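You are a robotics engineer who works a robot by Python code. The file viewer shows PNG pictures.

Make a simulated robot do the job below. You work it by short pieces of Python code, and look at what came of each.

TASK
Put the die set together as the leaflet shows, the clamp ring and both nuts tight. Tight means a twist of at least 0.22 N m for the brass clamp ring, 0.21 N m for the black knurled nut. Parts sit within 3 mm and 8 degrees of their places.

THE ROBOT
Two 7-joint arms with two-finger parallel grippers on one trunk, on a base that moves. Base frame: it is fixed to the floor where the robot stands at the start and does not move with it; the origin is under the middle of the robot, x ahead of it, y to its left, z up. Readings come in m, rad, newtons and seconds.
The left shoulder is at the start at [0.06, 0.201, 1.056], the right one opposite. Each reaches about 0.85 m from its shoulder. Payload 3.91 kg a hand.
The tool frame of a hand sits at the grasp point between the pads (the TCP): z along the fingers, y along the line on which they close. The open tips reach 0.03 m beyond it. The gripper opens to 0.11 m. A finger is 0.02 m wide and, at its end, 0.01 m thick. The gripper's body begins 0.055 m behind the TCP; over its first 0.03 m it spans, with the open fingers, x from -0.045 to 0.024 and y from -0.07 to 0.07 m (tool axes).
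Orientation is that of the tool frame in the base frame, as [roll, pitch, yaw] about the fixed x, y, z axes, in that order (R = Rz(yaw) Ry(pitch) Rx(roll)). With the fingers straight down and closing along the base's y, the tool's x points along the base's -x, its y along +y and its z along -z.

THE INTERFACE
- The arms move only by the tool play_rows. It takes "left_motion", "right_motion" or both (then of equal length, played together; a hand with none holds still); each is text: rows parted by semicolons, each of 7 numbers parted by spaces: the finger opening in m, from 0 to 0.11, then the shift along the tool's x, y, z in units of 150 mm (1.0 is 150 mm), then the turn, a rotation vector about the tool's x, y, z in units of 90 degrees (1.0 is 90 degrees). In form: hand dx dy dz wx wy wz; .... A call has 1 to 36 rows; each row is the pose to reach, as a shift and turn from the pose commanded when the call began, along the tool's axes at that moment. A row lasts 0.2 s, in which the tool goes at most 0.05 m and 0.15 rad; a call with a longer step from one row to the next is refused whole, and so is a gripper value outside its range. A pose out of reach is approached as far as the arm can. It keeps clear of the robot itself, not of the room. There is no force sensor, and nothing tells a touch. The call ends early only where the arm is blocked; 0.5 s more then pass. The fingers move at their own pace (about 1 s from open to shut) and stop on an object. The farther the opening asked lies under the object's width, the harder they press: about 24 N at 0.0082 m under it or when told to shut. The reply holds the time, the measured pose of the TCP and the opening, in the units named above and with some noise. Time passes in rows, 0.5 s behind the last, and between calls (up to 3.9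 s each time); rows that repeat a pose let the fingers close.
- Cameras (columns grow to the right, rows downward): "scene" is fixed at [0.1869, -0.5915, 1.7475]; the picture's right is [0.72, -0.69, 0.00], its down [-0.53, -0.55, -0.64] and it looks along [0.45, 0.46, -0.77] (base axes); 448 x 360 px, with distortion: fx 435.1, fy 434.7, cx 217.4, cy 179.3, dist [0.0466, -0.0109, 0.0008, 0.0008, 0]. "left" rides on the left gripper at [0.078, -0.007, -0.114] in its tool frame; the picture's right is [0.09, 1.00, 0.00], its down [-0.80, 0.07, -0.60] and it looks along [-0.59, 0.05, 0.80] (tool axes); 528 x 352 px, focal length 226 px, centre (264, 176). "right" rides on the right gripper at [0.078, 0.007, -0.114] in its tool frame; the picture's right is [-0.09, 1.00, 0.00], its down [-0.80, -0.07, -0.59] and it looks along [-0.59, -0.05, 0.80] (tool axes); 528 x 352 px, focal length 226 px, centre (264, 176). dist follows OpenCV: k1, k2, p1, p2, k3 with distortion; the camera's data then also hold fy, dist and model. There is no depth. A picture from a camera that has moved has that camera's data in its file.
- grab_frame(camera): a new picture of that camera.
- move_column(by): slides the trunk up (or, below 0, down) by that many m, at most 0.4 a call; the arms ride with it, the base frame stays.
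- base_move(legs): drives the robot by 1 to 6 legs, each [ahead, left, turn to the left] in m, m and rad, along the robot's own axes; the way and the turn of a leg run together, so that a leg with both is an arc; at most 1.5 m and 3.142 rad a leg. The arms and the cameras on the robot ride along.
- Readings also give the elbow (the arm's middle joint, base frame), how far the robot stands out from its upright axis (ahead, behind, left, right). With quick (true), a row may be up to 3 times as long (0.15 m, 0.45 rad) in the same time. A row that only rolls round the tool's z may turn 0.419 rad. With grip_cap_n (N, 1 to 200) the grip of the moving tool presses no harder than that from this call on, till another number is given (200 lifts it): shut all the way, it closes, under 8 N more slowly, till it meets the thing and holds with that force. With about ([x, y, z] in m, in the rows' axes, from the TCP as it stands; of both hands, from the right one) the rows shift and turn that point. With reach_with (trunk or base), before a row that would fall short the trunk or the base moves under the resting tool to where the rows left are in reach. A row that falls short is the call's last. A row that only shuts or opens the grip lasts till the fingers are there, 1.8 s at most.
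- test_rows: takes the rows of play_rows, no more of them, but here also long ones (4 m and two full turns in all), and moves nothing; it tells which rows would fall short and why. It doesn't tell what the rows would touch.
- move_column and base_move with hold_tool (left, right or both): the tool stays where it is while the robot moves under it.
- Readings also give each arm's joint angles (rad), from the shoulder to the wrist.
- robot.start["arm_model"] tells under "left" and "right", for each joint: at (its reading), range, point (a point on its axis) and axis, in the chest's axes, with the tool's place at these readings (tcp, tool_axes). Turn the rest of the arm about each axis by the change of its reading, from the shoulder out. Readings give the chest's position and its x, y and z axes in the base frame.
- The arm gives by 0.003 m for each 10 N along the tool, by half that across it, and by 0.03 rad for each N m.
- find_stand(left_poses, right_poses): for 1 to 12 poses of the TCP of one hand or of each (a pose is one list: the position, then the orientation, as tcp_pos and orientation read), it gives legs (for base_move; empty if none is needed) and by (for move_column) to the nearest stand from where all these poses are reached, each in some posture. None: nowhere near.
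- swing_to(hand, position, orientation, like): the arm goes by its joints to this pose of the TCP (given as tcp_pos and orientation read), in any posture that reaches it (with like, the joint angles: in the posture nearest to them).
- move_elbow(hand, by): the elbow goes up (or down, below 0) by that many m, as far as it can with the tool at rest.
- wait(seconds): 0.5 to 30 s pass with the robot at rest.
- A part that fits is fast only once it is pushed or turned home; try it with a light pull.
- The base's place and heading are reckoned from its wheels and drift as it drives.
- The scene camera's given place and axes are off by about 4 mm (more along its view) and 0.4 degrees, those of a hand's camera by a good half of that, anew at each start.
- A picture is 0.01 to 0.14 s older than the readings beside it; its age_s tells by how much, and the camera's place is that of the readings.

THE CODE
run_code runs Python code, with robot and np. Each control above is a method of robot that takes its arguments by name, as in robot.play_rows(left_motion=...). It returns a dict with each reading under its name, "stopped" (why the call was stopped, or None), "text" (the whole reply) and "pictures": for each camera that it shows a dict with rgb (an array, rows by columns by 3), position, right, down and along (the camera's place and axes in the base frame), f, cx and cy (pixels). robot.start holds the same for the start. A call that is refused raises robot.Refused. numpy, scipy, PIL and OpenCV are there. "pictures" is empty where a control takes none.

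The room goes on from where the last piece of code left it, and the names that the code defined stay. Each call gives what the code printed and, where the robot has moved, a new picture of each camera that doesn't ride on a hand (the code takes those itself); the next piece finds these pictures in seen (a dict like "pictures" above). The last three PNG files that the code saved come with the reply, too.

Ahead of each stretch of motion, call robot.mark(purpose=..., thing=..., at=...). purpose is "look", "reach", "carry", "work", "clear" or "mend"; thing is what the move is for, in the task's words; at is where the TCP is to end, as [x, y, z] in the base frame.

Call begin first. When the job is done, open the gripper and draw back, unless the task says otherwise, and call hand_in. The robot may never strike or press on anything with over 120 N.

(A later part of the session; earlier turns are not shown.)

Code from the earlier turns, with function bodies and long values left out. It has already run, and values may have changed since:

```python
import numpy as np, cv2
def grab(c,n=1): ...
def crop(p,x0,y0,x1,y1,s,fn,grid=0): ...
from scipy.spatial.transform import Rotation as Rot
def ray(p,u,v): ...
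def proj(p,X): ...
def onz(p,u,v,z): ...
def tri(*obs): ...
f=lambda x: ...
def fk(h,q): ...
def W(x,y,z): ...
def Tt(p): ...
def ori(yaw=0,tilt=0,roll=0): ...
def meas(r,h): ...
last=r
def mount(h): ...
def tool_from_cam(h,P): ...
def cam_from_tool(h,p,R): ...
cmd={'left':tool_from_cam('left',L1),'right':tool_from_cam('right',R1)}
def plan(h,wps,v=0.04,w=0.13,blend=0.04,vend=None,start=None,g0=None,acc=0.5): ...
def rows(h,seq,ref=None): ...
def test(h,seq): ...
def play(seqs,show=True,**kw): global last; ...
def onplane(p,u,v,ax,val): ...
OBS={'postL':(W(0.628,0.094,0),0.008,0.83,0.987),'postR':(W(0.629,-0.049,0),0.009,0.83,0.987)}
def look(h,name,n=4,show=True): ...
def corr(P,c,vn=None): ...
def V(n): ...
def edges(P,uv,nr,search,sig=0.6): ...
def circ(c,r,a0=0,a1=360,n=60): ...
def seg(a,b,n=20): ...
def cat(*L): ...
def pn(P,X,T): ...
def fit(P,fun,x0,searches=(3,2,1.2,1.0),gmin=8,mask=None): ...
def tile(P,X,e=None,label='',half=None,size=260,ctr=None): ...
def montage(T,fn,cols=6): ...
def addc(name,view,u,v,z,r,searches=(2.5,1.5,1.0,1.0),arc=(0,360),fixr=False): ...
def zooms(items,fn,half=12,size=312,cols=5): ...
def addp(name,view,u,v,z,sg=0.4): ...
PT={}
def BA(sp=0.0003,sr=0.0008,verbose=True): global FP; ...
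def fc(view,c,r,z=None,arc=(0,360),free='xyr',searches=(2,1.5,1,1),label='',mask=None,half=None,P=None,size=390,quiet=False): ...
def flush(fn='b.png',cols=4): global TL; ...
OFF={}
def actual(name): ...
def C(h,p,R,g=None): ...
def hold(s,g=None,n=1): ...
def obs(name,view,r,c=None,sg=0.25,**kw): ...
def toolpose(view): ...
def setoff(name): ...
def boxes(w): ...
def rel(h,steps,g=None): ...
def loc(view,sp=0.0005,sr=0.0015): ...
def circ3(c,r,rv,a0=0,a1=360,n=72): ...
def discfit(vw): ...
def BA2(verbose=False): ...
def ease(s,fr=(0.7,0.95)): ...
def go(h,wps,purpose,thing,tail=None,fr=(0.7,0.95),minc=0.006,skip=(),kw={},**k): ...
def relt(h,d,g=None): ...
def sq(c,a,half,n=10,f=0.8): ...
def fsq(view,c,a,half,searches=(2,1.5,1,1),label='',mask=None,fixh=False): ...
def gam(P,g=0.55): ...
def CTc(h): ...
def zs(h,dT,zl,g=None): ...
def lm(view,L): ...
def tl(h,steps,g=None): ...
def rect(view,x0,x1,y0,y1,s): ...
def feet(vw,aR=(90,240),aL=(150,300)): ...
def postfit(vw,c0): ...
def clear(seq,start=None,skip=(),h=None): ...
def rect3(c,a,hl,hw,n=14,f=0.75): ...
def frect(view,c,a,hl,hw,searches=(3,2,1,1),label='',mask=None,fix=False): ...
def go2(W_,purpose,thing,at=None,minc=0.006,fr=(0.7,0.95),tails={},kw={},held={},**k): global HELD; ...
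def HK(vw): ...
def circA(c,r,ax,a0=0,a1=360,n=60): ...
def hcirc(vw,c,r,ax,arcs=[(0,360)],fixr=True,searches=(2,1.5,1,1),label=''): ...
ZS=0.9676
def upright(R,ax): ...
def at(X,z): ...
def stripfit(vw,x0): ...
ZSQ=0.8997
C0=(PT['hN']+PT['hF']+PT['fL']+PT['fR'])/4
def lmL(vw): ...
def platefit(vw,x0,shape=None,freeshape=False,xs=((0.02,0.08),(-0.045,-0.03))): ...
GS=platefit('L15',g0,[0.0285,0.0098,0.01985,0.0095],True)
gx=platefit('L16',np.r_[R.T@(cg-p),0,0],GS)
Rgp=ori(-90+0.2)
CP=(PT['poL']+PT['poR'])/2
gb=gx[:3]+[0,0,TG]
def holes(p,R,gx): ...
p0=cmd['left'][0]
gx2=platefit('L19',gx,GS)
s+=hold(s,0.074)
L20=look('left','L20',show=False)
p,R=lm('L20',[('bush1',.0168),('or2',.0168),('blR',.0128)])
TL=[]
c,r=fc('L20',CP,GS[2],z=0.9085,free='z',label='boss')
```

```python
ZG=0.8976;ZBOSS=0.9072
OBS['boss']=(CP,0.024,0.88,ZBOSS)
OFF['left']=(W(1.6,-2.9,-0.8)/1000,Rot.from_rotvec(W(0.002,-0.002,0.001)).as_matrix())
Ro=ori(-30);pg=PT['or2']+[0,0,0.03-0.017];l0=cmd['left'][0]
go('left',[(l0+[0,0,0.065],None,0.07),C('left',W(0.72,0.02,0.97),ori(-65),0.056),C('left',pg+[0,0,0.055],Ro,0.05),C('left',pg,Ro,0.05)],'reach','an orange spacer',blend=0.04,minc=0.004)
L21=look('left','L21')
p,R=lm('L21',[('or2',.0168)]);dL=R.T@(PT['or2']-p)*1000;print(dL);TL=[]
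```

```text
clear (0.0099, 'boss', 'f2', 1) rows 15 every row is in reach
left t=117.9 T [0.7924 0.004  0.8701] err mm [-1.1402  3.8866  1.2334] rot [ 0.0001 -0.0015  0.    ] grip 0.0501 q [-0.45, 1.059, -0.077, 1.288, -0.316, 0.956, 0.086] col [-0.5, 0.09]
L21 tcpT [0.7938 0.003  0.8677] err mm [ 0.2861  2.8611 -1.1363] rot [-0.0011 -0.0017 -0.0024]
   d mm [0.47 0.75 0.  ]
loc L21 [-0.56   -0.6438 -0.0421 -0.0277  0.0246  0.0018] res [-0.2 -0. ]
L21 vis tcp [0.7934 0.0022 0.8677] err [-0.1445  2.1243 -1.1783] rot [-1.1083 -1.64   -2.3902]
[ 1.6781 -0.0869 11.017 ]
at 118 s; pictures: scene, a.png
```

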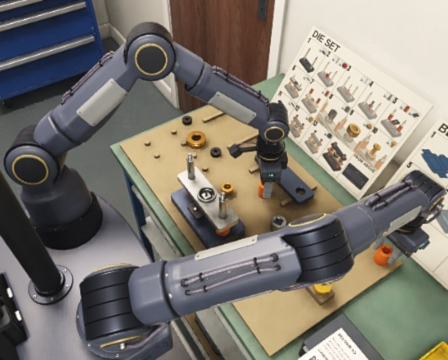

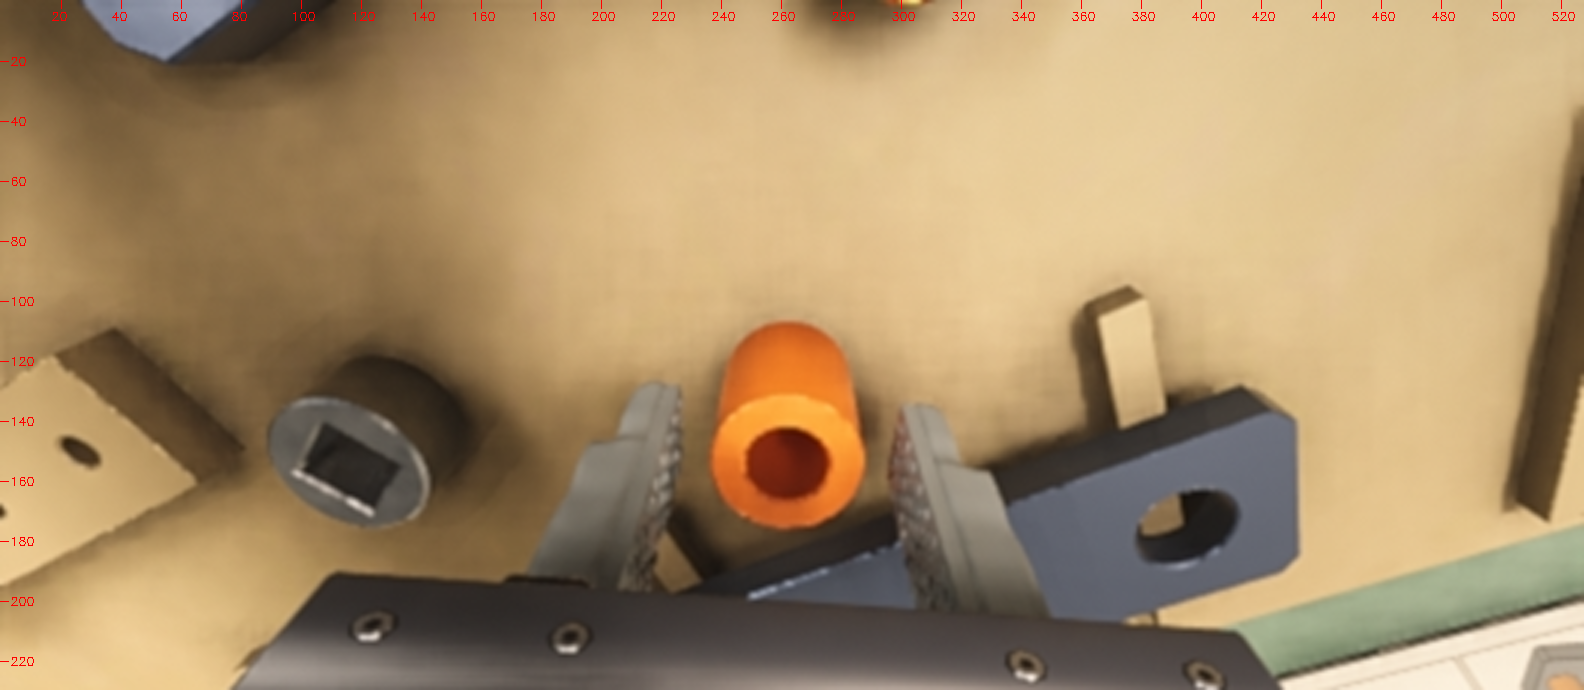

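```python
robot.mark(purpose='reach',thing='an orange spacer',at=pg.tolist())
play({'left':[relt('left',(0.5,-0.1,0),0.02)]})
L22=look('left','L22',show=False)
p,R=lm('L22',[('blL',.0128),('col',.0186),('or2',.0168)])
def spfit(vw,top,ax):
    top=hcirc(vw,top,0.0167,ax,label='top');bot=hcirc(vw,top-0.0443*ax,0.0169,ax,arcs=[(-65,65)],label='bot');return top,bot
ax=R.T@[0,0,1.];top,bot=spfit('L22',R.T@(PT['or2']-p),ax);print('axis tilt',Tt(R@(top-bot))/0.0443)
top0,bot0=top.copy(),bot.copy();botE=top-0.0443*ax
Rd=upright(R,ax)
OFF['left']=(W(1.2,-2.8,-0.8)/1000,Rot.from_rotvec(W(0.001,-0.003,0.002)).as_matrix())
tg=at(PT['poL'],ZS+0.004)-Rd@botE;p0=cmd['left'][0];HELD=0.0335
if 0.032<last['left_gripper_width']<0.035:
    go('left',[(p0+[0,0,0.06],None,None),C('left',tg+W(0.06,-0.03,0.028),Rd),C('left',tg+[0,0,0.028],Rd),C('left',tg,Rd)],'carry','an orange spacer',acc=0.34,fr=(0.7,0.95,1),blend=0.025)
    L23=look('left','L23');spfit('L23',top,ax)
flush()
```

```text
left t=118.9 T [0.7923 0.0036 0.8703] err mm [-0.681   3.312   1.4341] rot [ 0.0001 -0.0015  0.    ] grip 0.0333 q [-0.454, 1.058, -0.077, 1.292, -0.316, 0.956, 0.087] col [-0.5, 0.09]
L22 tcpT [0.7923 0.0019 0.8689] err mm [-0.6948  1.6045  0.0179] rot [-0.0005 -0.0013 -0.0004]
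   d mm [-0.17 -1.04  0.  ]
   d mm [0.74 0.29 0.  ]
   d mm [ 0.05 -0.84  0.  ]
loc L22 [-0.5853  1.0156  1.0333 -0.635   0.6699 -1.0645] res [-0.4 -0.1 -1.  -0.2  1.7  0.2]
L22 vis tcp [0.7916 0.0027 0.8699] err [-1.462   2.4912  1.0524] rot [-1.2895 -0.7152 -1.4381]
top L22 [ 0.2902  0.0357 13.2513] d 33.40 med 0.40
bot L22 [-0.3121  0.1739 57.5529] d 33.80 med 0.08
axis tilt [-0.016   0.0034  1.    ]
clear (0.0099, 'postL', 'f1', 13) rows 14 every row is in reach
left t=121.8 T [0.6242 0.0979 1.0297] err mm [-1.7805  2.2189  1.3483] rot [-0.0013  0.0032 -0.0006] grip 0.0333 q [-0.559, 0.318, -0.065, 1.916, -0.326, 1.1, 0.145] col [-0.5, 0.09]
L23 tcpT [0.6248 0.0968 1.0295] err mm [-1.1252  1.1154  1.1553] rot [-0.0004  0.0036 -0.0031]
top L23 [ 0.1164  0.1019 13.2517] d 33.40 med 0.24
bot L23 [-0.4202  0.1685 57.5531] d 33.80 med 0.10
at 122 s; pictures: scene, a.png, b.png
```

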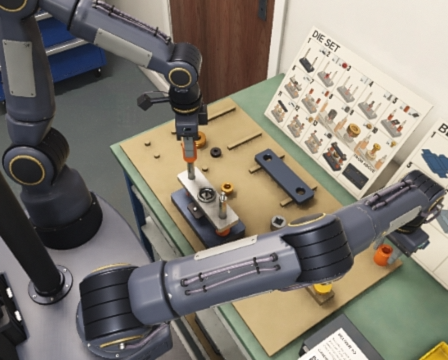

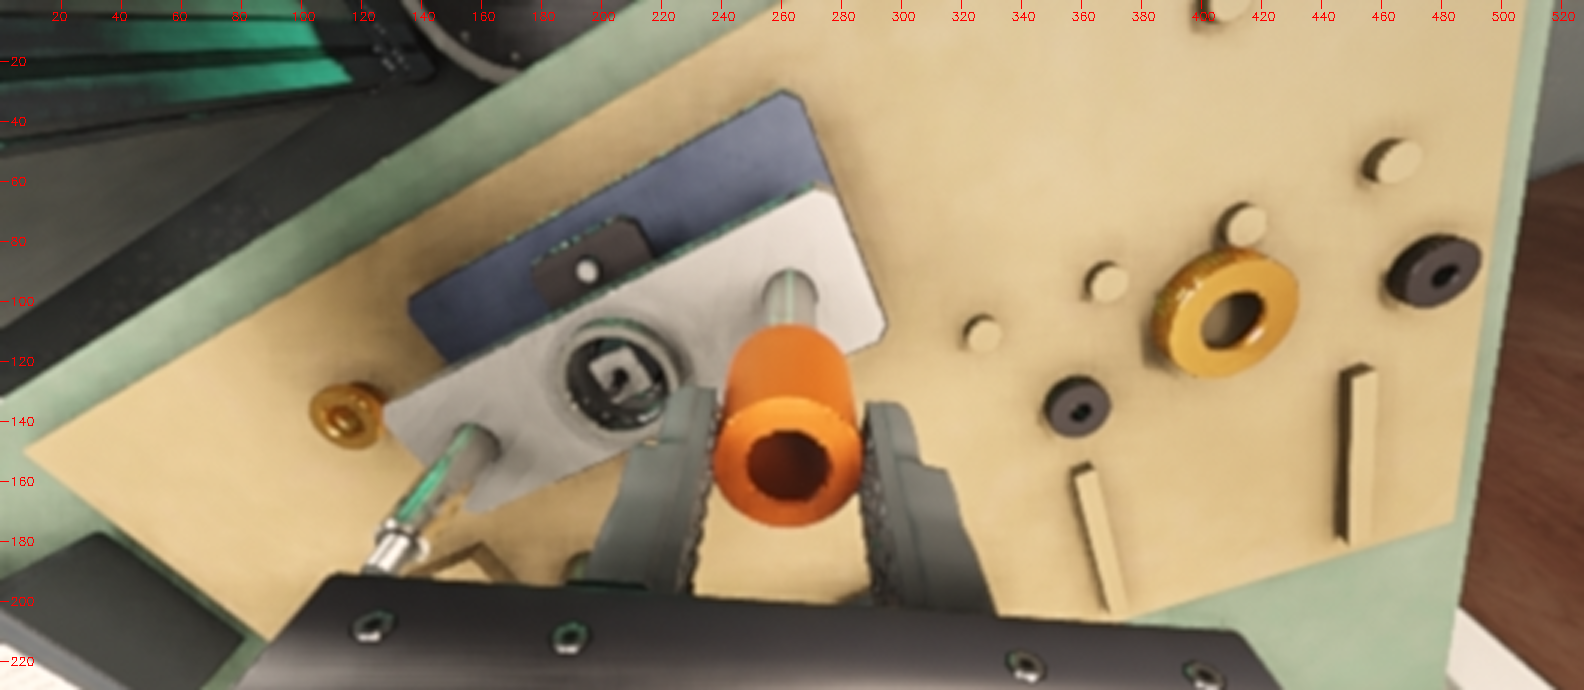

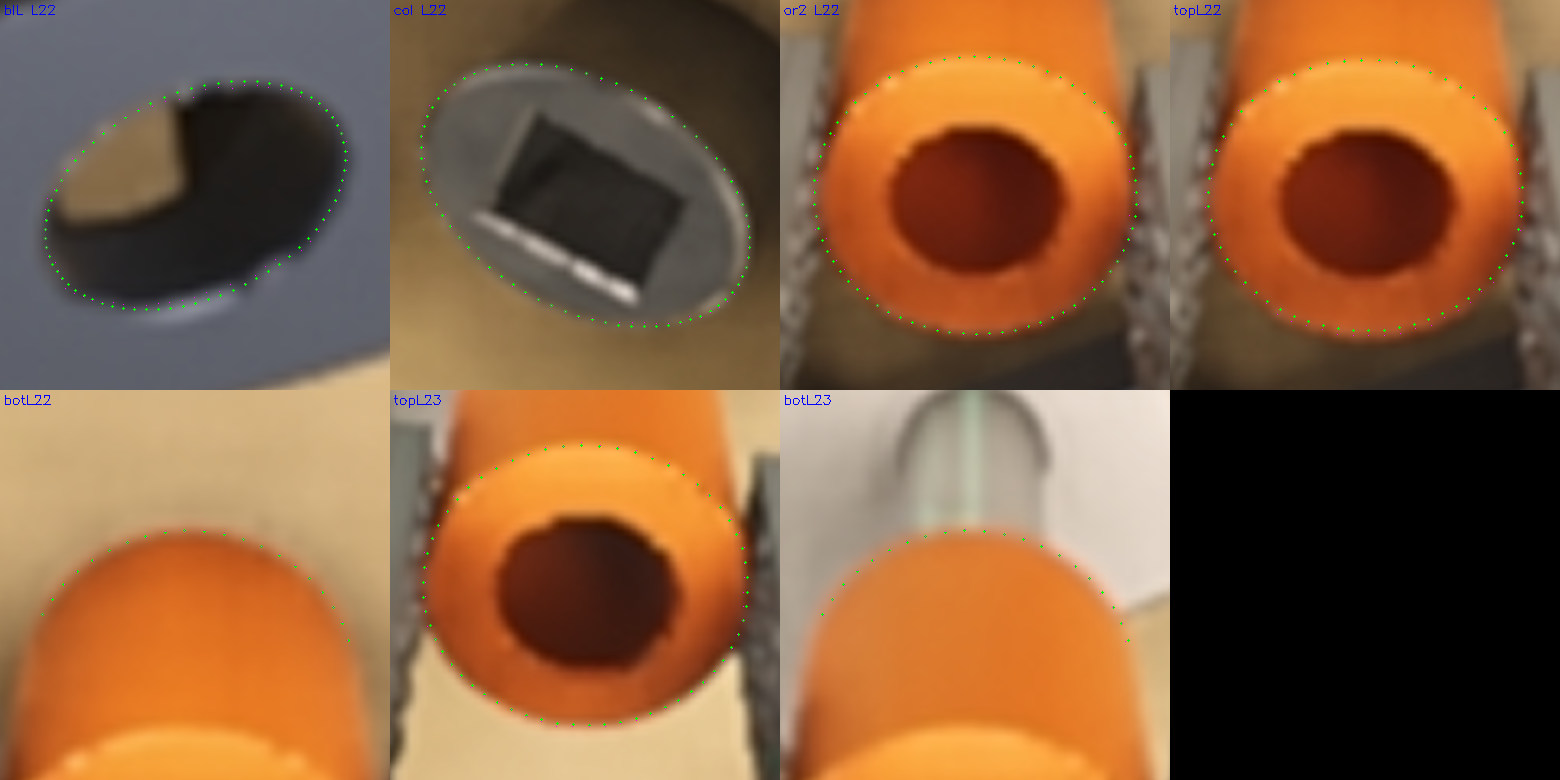

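```python
PT['bossP']=at(CP,ZBOSS)
p,R=lm('L23',[('ring',.0285),('nut1',.0152),('nut2',.0152),('bush2',.0168),('pN2',.0035)])
fc('L23',PT['bossP'],GS[2],label='boss');fc('L23',at(PT['poL'],ZG),0.0098,arc=(70,230),free='xy',label='holeL',half=16);fc('L23',at(PT['poR'],ZG),0.0098,arc=(40,200),free='xy',label='holeR',half=16)
botE=np.array([-0.0001,0.0001,0.0575])
print('post axis rel bottom',Tt(at(PT['poL'],(p+R@botE)[2])-(p+R@botE))*1000,'bottom z',(p+R@botE)[2],'tilt',Tt(R@ax));flush()
```

```text
d mm [ 0.41 -1.96  0.  ]
   d mm [ 0.65 -1.73  0.  ]
   d mm [-0.19 -2.37  0.  ]
   d mm [-0.55 -1.49  0.  ]
   d mm [-0.1  -1.21  0.  ]
loc L23 [ 0.2174  1.4125  0.1152  0.324  -0.0615  2.1295] res [ 0.4 -0.4 -0.6 -0.2  1.6  0.2  0.3  0.1 -0.5  0.2]
L23 vis tcp [0.6248 0.0983 1.0296] err [-1.1708  2.545   1.2699] rot [-0.1033  3.6205 -0.9244]
boss L23 T [0.625  0.0266 0.9072] d 38.51 med 0.14
holeL L23 T [0.6248 0.0986 0.8976] d 19.60 med 0.12
holeR L23 T [ 0.6248 -0.0454  0.8976] d 19.60 med 0.11
post axis rel bottom [-0.4836  0.3113  0.    ] bottom z 0.9721221779123541 tilt [ 0.0006 -0.0009  1.    ]
at 122 s; pictures: b.png
```

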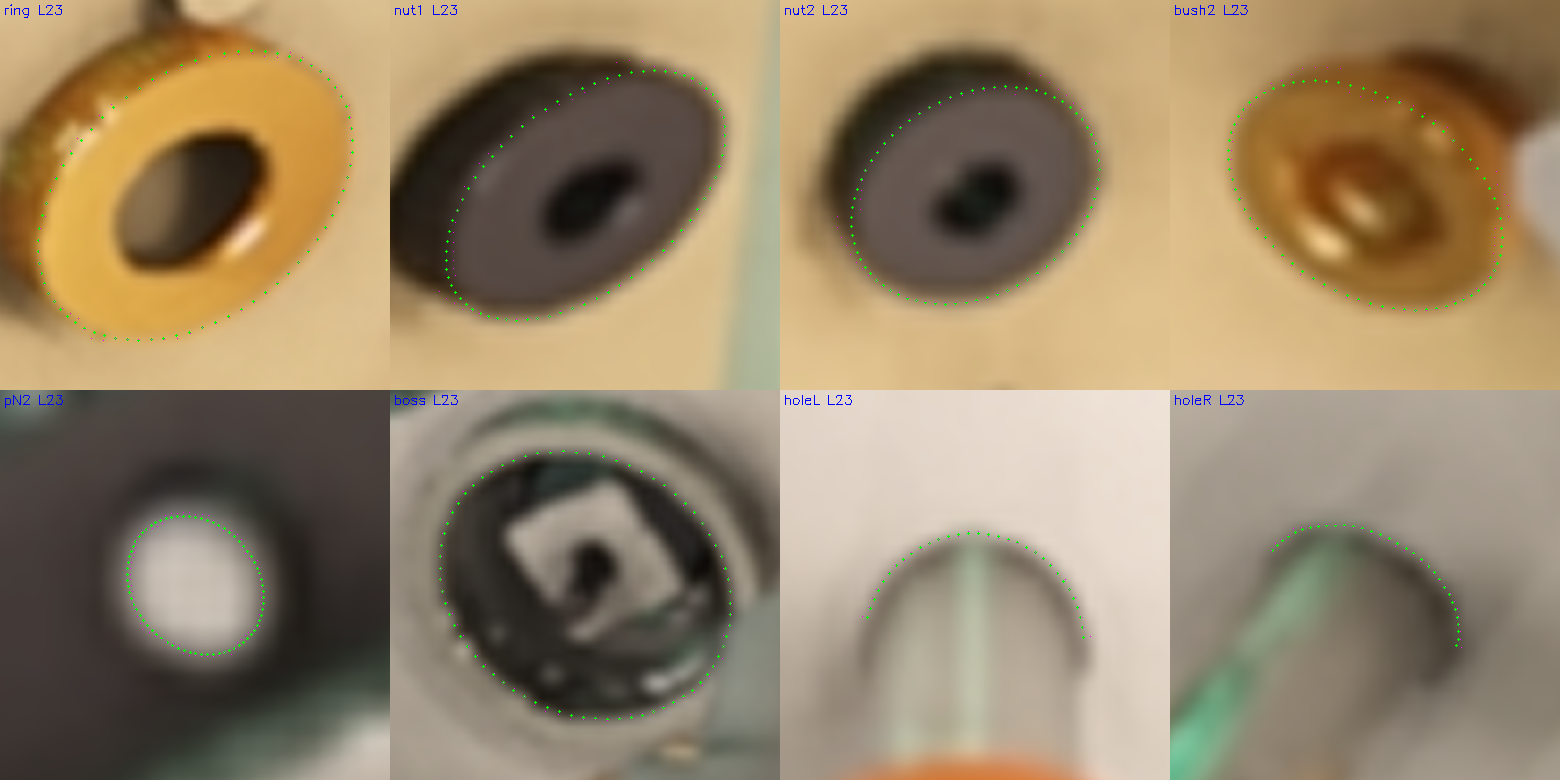

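```python
robot.mark(purpose='carry',thing='an orange spacer',at=(at(PT['fL'],ZG)-Rd@botE).tolist())
play({'left':zs('left',(-0.3,0.2),[-2,-4.5,-7,-9.5])}); L24=look('left','L24',show=False)
p,R=lm('L24',[('ring',.0285),('nut1',.0152),('nut2',.0152),('bush2',.0168),('pN2',.0035)]);TL=[]
t2,b2=spfit('L24',top,ax);TL=[]
print('post axis rel bottom',Tt(at(PT['poL'],(p+R@botE)[2])-(p+R@botE))*1000,'bottom z',(p+R@botE)[2])
if (p+R@botE)[2]<0.9642 and abs(b2[0]+0.0004)<0.001:
    p0=cmd['left'][0];dz=ZG-(p+R@botE)[2]
    go('left',[(p0+[0,0,dz-0.0005],None,None)],'carry','an orange spacer',v=0.022,fr=(0.8,),minc=0.004)
    L25=look('left','L25')
    p,R=lm('L25',[('ring',.0285),('nut2',.0152),('pN2',.0035)]);TL=[]
    print('post axis rel bottom',Tt(at(PT['poL'],(p+R@botE)[2])-(p+R@botE))*1000,'bottom z',(p+R@botE)[2])
```

```text
left t=122.9 T [0.6234 0.0988 1.0189] err mm [-2.256   2.8899  0.0483] rot [ 0.0004  0.0022 -0.0006] grip 0.0333 q [-0.552, 0.328, -0.068, 1.936, -0.332, 1.066, 0.147] col [-0.5, 0.09]
L24 tcpT [0.6239 0.0973 1.0199] err mm [-1.7678  1.4066  1.0928] rot [-0.0006  0.0032 -0.0048]
   d mm [-0.58 -2.58  0.  ]
   d mm [-0.16 -2.56  0.  ]
   d mm [-1.34 -2.91  0.  ]
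   d mm [-1.36 -1.19  0.  ]
   d mm [-0.71 -0.86  0.  ]
loc L24 [ 0.636   1.3305  0.7582  0.7051 -0.6313  2.9747] res [ 0.7 -0.2 -0.7 -0.4  2.2  0.5  0.5 -0.  -1.   0.3]
L24 vis tcp [0.6243 0.0988 1.0207] err [-1.384   2.8349  1.8498] rot [ 0.2058  2.6876 -1.85  ]
top L24 [ 0.1382  0.0919 13.2517] d 33.40 med 0.27
bot L24 [-0.4339  0.1278 57.5531] d 33.80 med 0.11
post axis rel bottom [-0.0242 -0.1961  0.    ] bottom z 0.9632023493762066
clear (0.0075, 'postL', 'f1', 3) rows 6 every row is in reach
left t=124.3 T [0.6236 0.1008 0.9545] err mm [-2.0197  4.8684  1.7506] rot [-0.0041  0.0048 -0.0006] grip 0.0333 q [-0.513, 0.449, -0.093, 2.025, -0.374, 0.85, 0.171] col [-0.5, 0.09]
L25 tcpT [0.6262 0.0987 0.9551] err mm [0.5179 2.8116 2.3346] rot [-0.0052  0.0019 -0.0033]
   d mm [ 1.28 -1.46  0.  ]
   d mm [ 1.21 -1.3   0.  ]
   d mm [1.11 0.34 0.  ]
loc L25 [-1.357   0.7403  1.0377  0.3307  0.6451  2.6864] res [ 0.3 -0.2  0.4 -0.6 -0.6  0.5]
L25 vis tcp [0.6247 0.0992 0.9561] err [-0.9507  3.2878  3.3719] rot [-4.9915  2.6381 -0.6576]
post axis rel bottom [-0.4601 -0.3506  0.    ] bottom z 0.8986221021130169
at 124 s; pictures: scene, a.png
```

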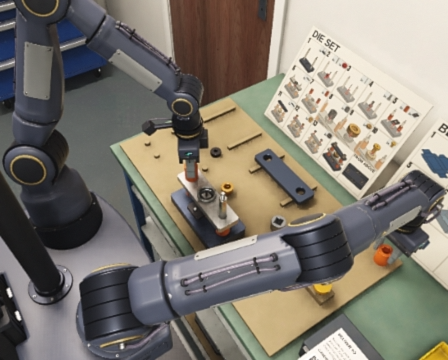

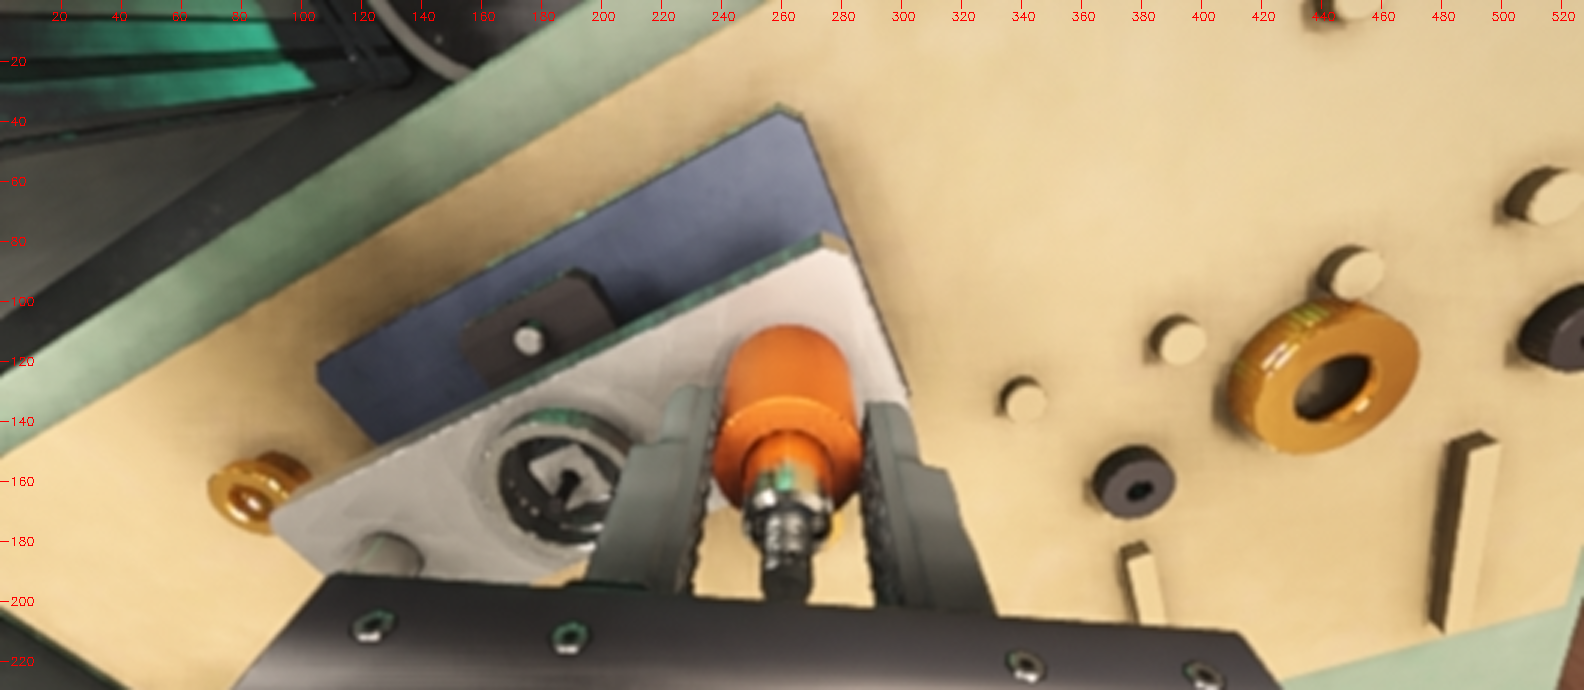

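```python
for uv in[(341.5,133),(393,113),(451,90)]: print('peg',Tt(onz(V('L25'),*uv,0.8215)))
p,R=lm('R43',[('or4',.0169)]);TL=[]
axR=R.T@[0,0,1.];topR,botR=spfit('R43',R.T@(PT['or4']-p),axR);print('axis tilt',Tt(R@(topR-botR))/0.0443);botRE=0.5*(topR-0.0443*axR)+0.5*botR+[0.0002,0,0];RdR=upright(R,axR);TL=[]
robot.mark(purpose='clear',thing='an orange spacer',at=(cmd['left'][0]+[0,0,0.08]).tolist())
s=zs('left',(0,0),[1.5]);s+=hold(s,0.048);play({'left':s});HELD=0
OBS['spL']=(PT['fL'],0.017,0.8375,0.943)
l0=cmd['left'][0];r0=cmd['right'][0]
OFF['left']=(W(1.5,-3.0,-0.8)/1000,Rot.from_rotvec(W(0.002,-0.002,0.001)).as_matrix())
OFF['right']=(W(1.4,-0.8,-0.5)/1000,Rot.from_rotvec(W(-0.001,-0.002,-0.003)).as_matrix())
Rri=ori(10);pri=PT['ring']+[0,0,0.03-0.015];print(Tt(PT['ring']))
tg=at(PT['poR'],ZS+0.004)-RdR@botRE
go2({'right':[(r0+[0,0,0.06],None,None),C('right',tg+W(0.06,-0.06,0.028),RdR),C('right',tg+[0,0,0.028],RdR),C('right',tg,RdR)],
     'left':[(l0+[0,0,0.075],None,0.055),C('left',W(0.69,0.19,1.01),ori(-15),0.076),C('left',pri+[0,0,0.06],Rri,0.076),C('left',pri,Rri,0.076)]},
    'carry','an orange spacer',held={'right':0.0335},minc=0.004,fr=(0.7,0.95,1),acc=0.4,blend=0.03)
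R44=look('right','R44');L26=look('left','L26',show=False);crop(L26,0,0,528,230,3,'c.png',20)
```

```text
peg [0.7035 0.1673 0.8215]
peg [0.7035 0.2267 0.8215]
peg [0.7028 0.2861 0.8215]
   d mm [-0.19  0.77  0.  ]
loc R43 [-0.013  -0.7522  0.0903 -0.0272  0.0004 -0.0014] res [-0.2  0. ]
R43 vis tcp [ 0.9039 -0.3093  0.87  ] err [-2.256   0.7829  1.4006] rot [-1.5247  0.7027  1.1557]
top R43 [ 0.405   0.1046 13.3721] d 33.40 med 0.37
bot R43 [ 0.267  -0.1754 57.6726] d 33.80 med 0.12
axis tilt [-0.0064  0.0058  1.    ]
left t=125.2 T [0.6242 0.0997 0.9543] err mm [-1.4035  3.7636  0.0506] rot [-0.0041  0.0048 -0.0006] grip 0.0481 q [-0.513, 0.449, -0.094, 2.026, -0.374, 0.848, 0.171] col [-0.5, 0.09]
[0.7409 0.273  0.8339]
right clear (0.0107, 'postR', 'f1', 16) rows 18 every row is in reach
left clear (-0.0054, 'postL', 'f2', 3) rows 15 every row is in reach
Traceback (most recent call last):
  File "code96", line 13, in <module>
    go2({'right':[(r0+[0,0,0.06],None,None),C('right',tg+W(0.06,-0.06,0.028),RdR),C('right',tg+[0,0,0.028],RdR),C('right',tg,RdR)],
    ~~~^^^^^^^^^^^^^^^^^^^^^^^^^^^^^^^^^^^^^^^^^^^^^^^^^^^^^^^^^^^^^^^^^^^^^^^^^^^^^^^^^^^^^^^^^^^^^^^^^^^^^^^^^^^^^^^^^^^^^^^^^^^^
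  File "code63", line 14, in go2
    if not ok: raise RuntimeError('not moved')
               ^^^^^^^^^^^^^^^^^^^^^^^^^^^^^^^
RuntimeError: not moved
at 125 s; pictures: scene
```

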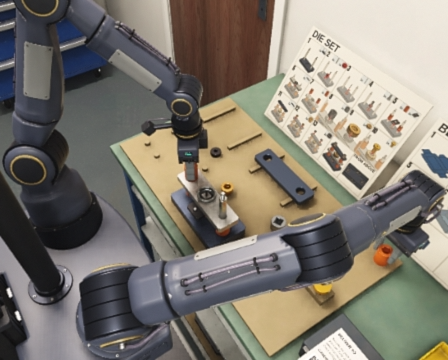

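```python
go2({'right':[(r0+[0,0,0.06],None,None),C('right',tg+W(0.06,-0.06,0.028),RdR),C('right',tg+[0,0,0.028],RdR),C('right',tg,RdR)],
     'left':[(l0+[0,0,0.083],None,0.055),C('left',W(0.675,0.17,1.035),ori(-18),0.076),C('left',pri+[0,0,0.06],Rri,0.076),C('left',pri,Rri,0.076)]},
    'carry','an orange spacer',held={'right':0.0335},minc=0.004,fr=(0.7,0.95,1),acc=0.4,blend=0.03)
R44=look('right','R44');L26=look('left','L26',show=False);crop(L26,0,0,528,230,3,'c.png',20)
```

```text
right clear (0.0107, 'postR', 'f1', 16) rows 18 every row is in reach
left clear (0.0059, 'spL', 'f1', 0) rows 15 every row is in reach
right t=129.8 T [ 0.6238 -0.0445  1.0296] err mm [-2.3572  1.3987  0.8261] rot [-0.0011  0.0013  0.0022] grip 0.0331 q [-0.112, 0.422, 0.576, 1.88, -0.543, 1.192, 0.956] col [-0.5, 0.09]
left t=129.8 T [0.7401 0.2743 0.8482] err mm [-2.3114  4.2955  0.1283] rot [ 0.0011 -0.0005  0.0029] grip 0.0756 q [-0.091, 0.744, -0.304, 1.7, -0.232, 0.682, 0.222] col [-0.5, 0.09]
R44 tcpT [ 0.6236 -0.0453  1.0298] err mm [-2.6124  0.5791  1.0253] rot [-0.0015  0.0017  0.0034]
L26 tcpT [0.7412 0.2731 0.8497] err mm [-1.2335  3.1242  1.5819] rot [0.0008 0.0007 0.004 ]
at 130 s; pictures: scene, a.png, c.png
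```

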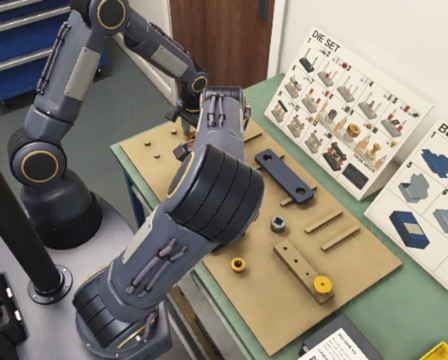

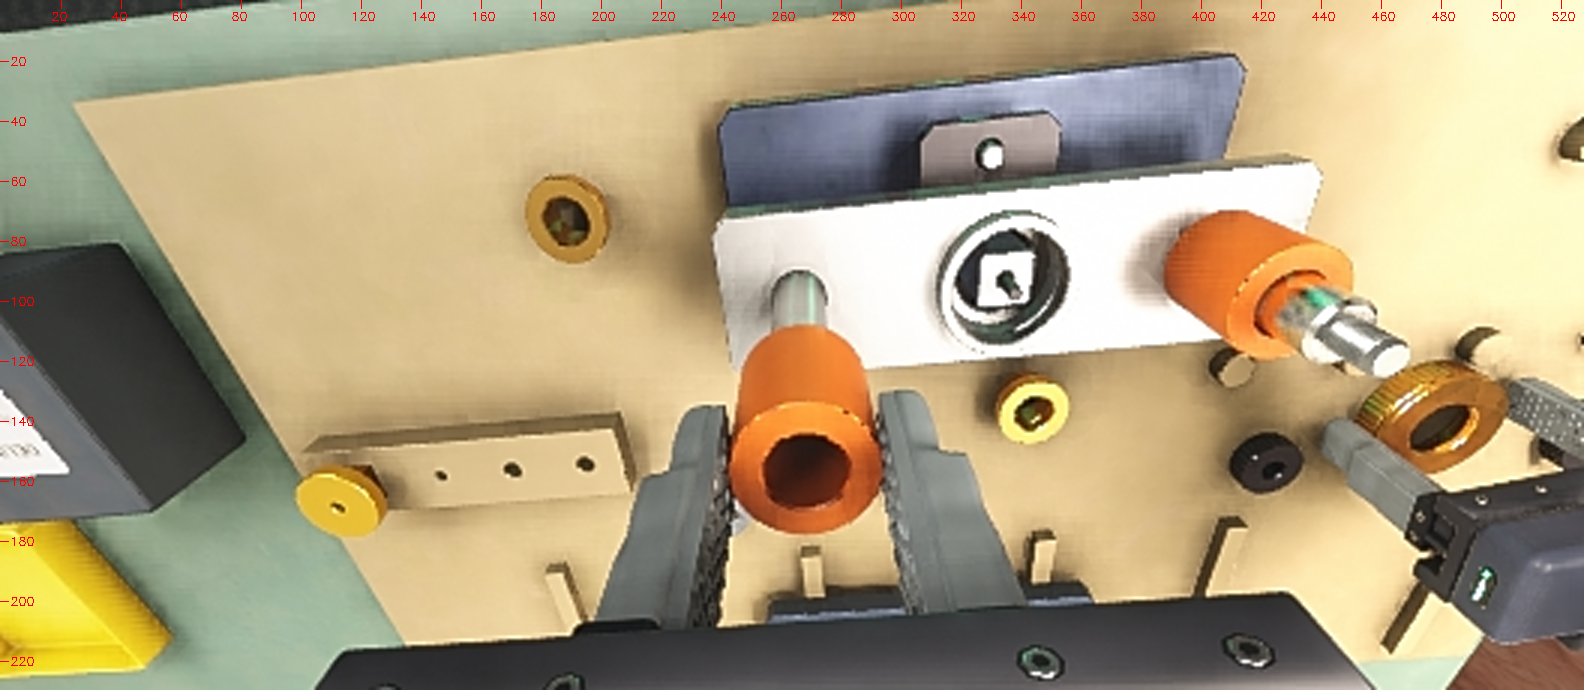

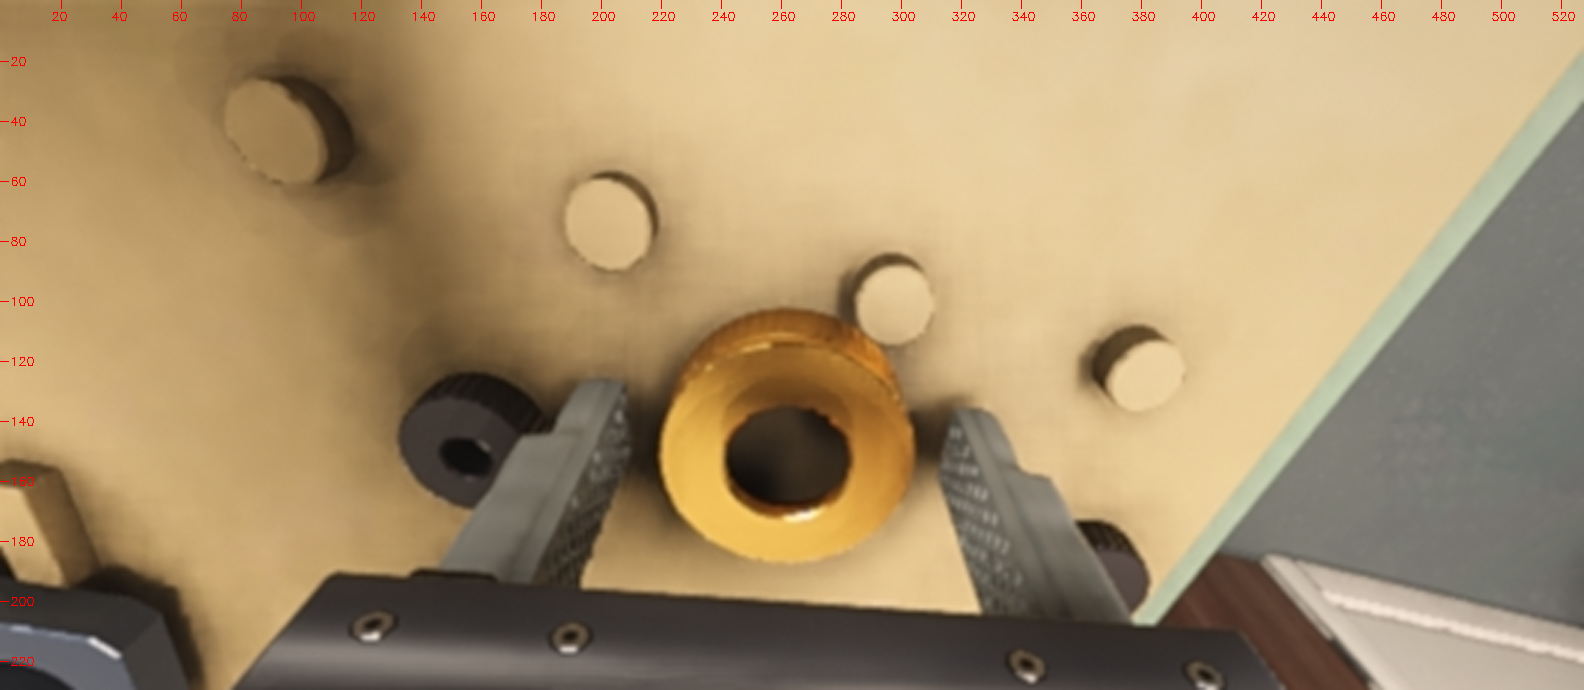

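```python
LMR=[('bush2',.0168),('bush1',.0168),('yel',.0199),('poL',.004),('nut2',.0152)]
p,R=lm('R44',LMR)
fc('R44',at(PT['poR'],ZG),0.0098,arc=(100,260),free='xy',label='holeR',half=16);fc('R44',PT['bossP'],GS[2],label='boss')
fc('R44',at(PT['poL'],0.942),0.0169,free='z',arc=(130,400),label='sptop')
t2,b2=spfit('R44',topR,axR)
print('post axis rel bottom',Tt(at(PT['poR'],(p+R@botRE)[2])-(p+R@botRE))*1000,'bottom z',(p+R@botRE)[2],'tilt',Tt(R@axR),botRE);flush()
```

```text
d mm [-0.57 -1.31  0.  ]
   d mm [-0.44 -1.06  0.  ]
   d mm [-0.37 -1.6   0.  ]
   d mm [-0.62 -0.83  0.  ]
   d mm [-0.5  -0.96  0.  ]
loc R44 [ 0.8475  0.8062 -0.2978  0.7807  0.0359  0.0357] res [ 0.3 -0.1  0.1 -0.2  0.2  0.  -0.   0.2 -0.1 -0.1]
R44 vis tcp [ 0.6243 -0.0444  1.0295] err [-1.9294  1.5281  0.7294] rot [-0.7611  1.8398  3.4804]
holeR R44 T [ 0.6245 -0.0455  0.8976] d 19.60 med 0.10
boss R44 T [0.6251 0.0266 0.9072] d 39.21 med 0.16
sptop R44 T [0.6246 0.0987 0.9423] d 33.80 med 0.22
top R44 [ 0.2092  0.1086 13.3727] d 33.40 med 0.33
bot R44 [ 0.1232 -0.0968 57.6731] d 33.80 med 0.13
post axis rel bottom [ 0.52   -0.6264  0.    ] bottom z 0.9718294290925008 tilt [-0.0002  0.0018  1.    ] [ 0.0006 -0.      0.0577]
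at 130 s; pictures: b.png
```

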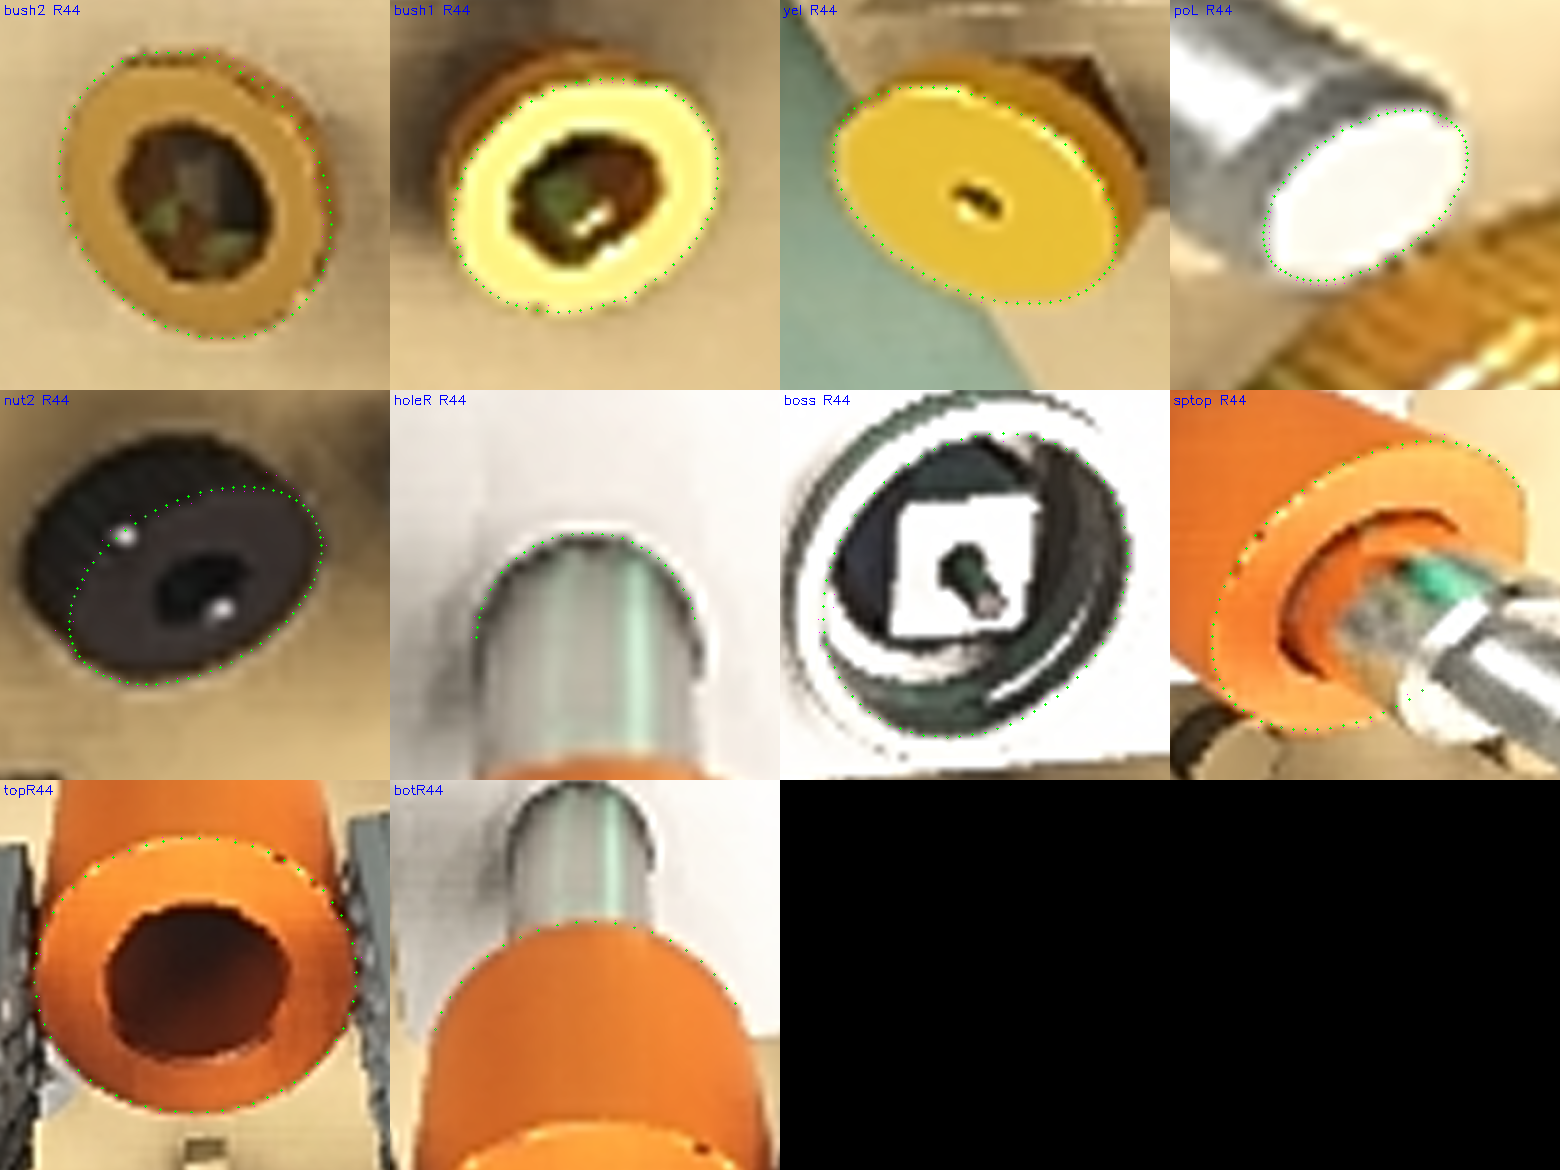

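```python
robot.mark(purpose='carry',thing='an orange spacer',at=(at(PT['fR'],ZG)-RdR@botRE).tolist())
play({'right':zs('right',(0.15,-0.5),[-2,-4.5,-7,-9.5])}); R45=look('right','R45',show=False)
p,R=lm('R45',LMR);TL=[]
t2,b2=spfit('R45',topR,axR);TL=[]
print('post axis rel bottom',Tt(at(PT['poR'],(p+R@botRE)[2])-(p+R@botRE))*1000,'bottom z',(p+R@botRE)[2])
if (p+R@botRE)[2]<0.9642 and abs(b2[0]-0.0001)<0.001:
    p0=cmd['right'][0];dz=ZG-(p+R@botRE)[2];HELD=0.0335
    go('right',[(p0+[0,0,dz-0.0003],None,None)],'carry','an orange spacer',v=0.022,fr=(0.8,),minc=0.004)
    R46=look('right','R46')
    p,R=lm('R46',[('bush2',.0168),('yel',.0199)]);TL=[]
    print('post axis rel bottom',Tt(at(PT['poR'],(p+R@botRE)[2])-(p+R@botRE))*1000,'bottom z',(p+R@botRE)[2])
```

```text
right t=131.1 T [ 0.6254 -0.0452  1.0204] err mm [-0.9457  1.1764  1.1261] rot [0.0011 0.0033 0.0022] grip 0.0331 q [-0.106, 0.435, 0.565, 1.895, -0.555, 1.164, 0.958] col [-0.5, 0.09]
R45 tcpT [ 0.6242 -0.045   1.0213] err mm [-2.1715  1.4179  1.9933] rot [0.0003 0.0019 0.005 ]
   d mm [-0.28 -0.63  0.  ]
   d mm [-0.36  0.92  0.  ]
   d mm [ 0.77 -1.04  0.  ]
   d mm [-0.54  1.55  0.  ]
   d mm [-0.87  1.19  0.  ]
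loc R45 [ 0.7739 -0.4981 -1.3927  0.8967 -0.3108 -2.1956] res [ 0.7 -0.4 -0.3 -0.1 -0.1 -0.1 -0.4  0.2  0.3  0.5]
R45 vis tcp [ 0.625  -0.0453  1.0199] err [-1.313   1.0706  0.6031] rot [1.2031 1.7632 2.8117]
top R45 [ 0.0906  0.1365 13.3731] d 33.40 med 0.36
bot R45 [ 0.1234 -0.0965 57.6731] d 33.80 med 0.11
post axis rel bottom [-0.2506  0.2176  0.    ] bottom z 0.9622029711894725
clear (0.0081, 'postR', 'f1', 5) rows 6 every row is in reach
right t=132.5 T [ 0.6245 -0.0453  0.9548] err mm [-1.8486  1.1073  0.429 ] rot [-0.0011  0.0013  0.0022] grip 0.0331 q [-0.094, 0.552, 0.52, 1.99, -0.688, 0.991, 1.058] col [-0.5, 0.09]
R46 tcpT [ 0.625  -0.046   0.9557] err mm [-1.3084  0.3612  1.287 ] rot [-0.0003  0.0008  0.0022]
   d mm [ 0.33 -0.71  0.  ]
   d mm [ 0.07 -0.46  0.  ]
loc R46 [-0.1493  0.6819  0.0445 -0.0605 -0.0688  0.0366] res [ 0.3 -0.3 -0.1  0.3]
R46 vis tcp [ 0.6248 -0.0454  0.9557] err [-1.582   1.0035  1.3314] rot [-0.3429  0.7195  2.2331]
post axis rel bottom [-0.0419  0.3736  0.    ] bottom z 0.8980280498378201
at 133 s; pictures: scene, a.png
```

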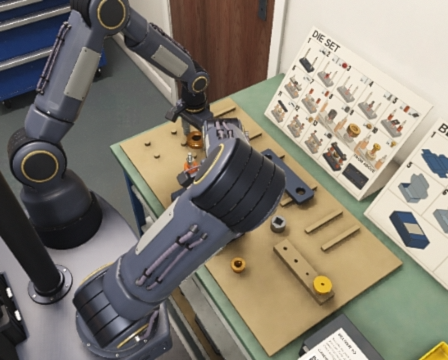

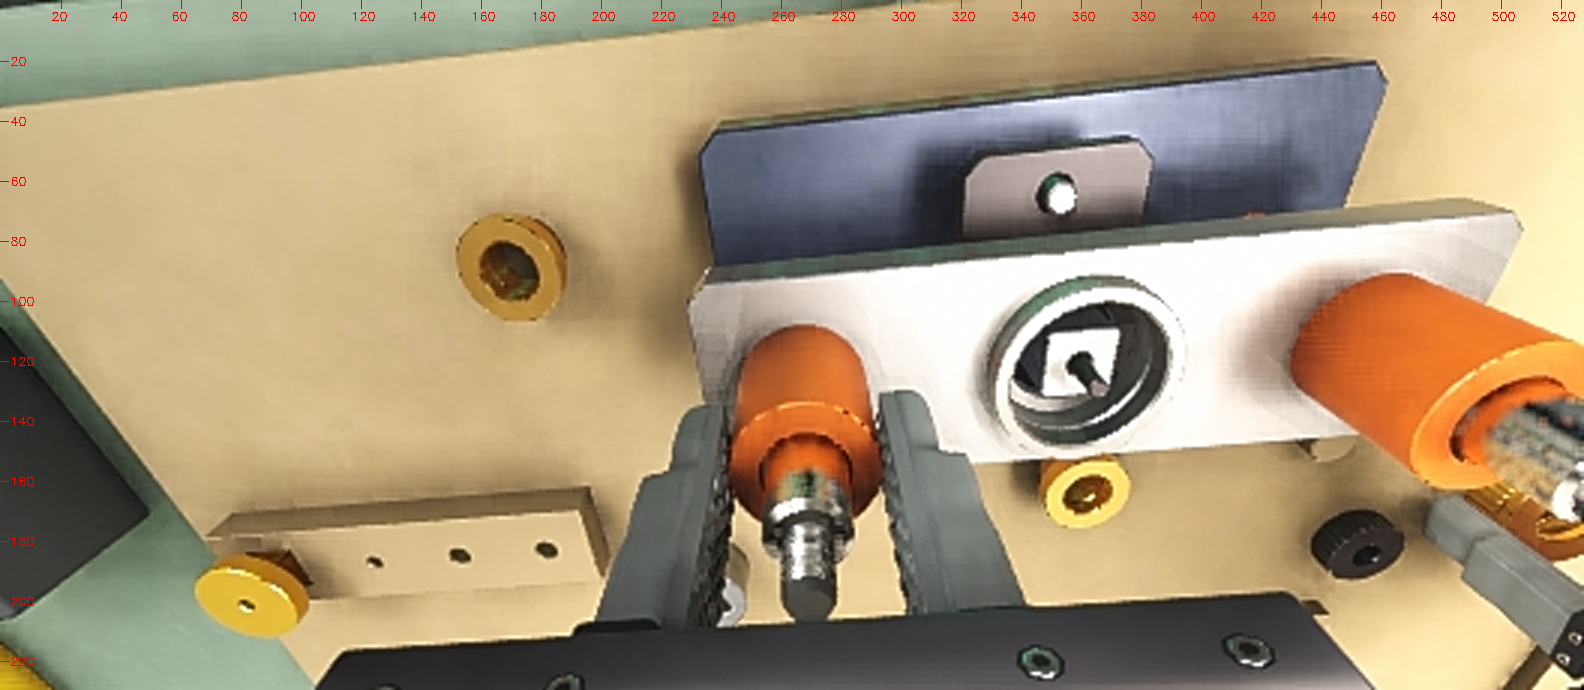

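```python
CB=CP+W(0.0004,-0.0001,0)
for vw,arc in(('R46',(20,80)),('R44',(0,90))):
    fc(vw,CB,0.0195,z=0.8895,arc=(-60,-10) if vw=='R46' else (-70,0),free='z',label='floor_out',half=35,searches=(3,2,1,1))
fc('L15',(PT['grL']+PT['grR'])/2,0.0145,z=0.8255,arc=(200,340),free='zr',label='thru',half=42,searches=(3,2,1,1))
for z in(0.886,0.889,0.892):
    TL.append(tile(V('R46'),np.vstack([circ(at(CB,z),0.0195,-120,120)[0],circ(at(CB,z),0.0145,-120,120)[0]]),None,'z%.3f'%z,half=35,size=390,ctr=(361,120)))
fc('L22',PT['col'],0.0188,label='col');fc('L22',PT['col'],0.0188,z=0.813,arc=(60,170),free='z',label='colbot',half=35)
flush();print(Tt(PT['col']))
```

```text
floor_out R46 T [0.6249 0.0267 0.8867] d 39.00 med 0.41
floor_out R44 T [0.6249 0.0267 0.8862] d 39.00 med 0.27
thru L15 T [0.8646 0.2654 0.8235] d 30.40 med 0.18
col L22 T [ 0.7552 -0.1009  0.8398] d 38.00 med 0.16
colbot L22 T [ 0.7551 -0.101   0.8139] d 37.60 med 0.14
[ 0.7551 -0.101   0.8398]
at 133 s; pictures: b.png
```

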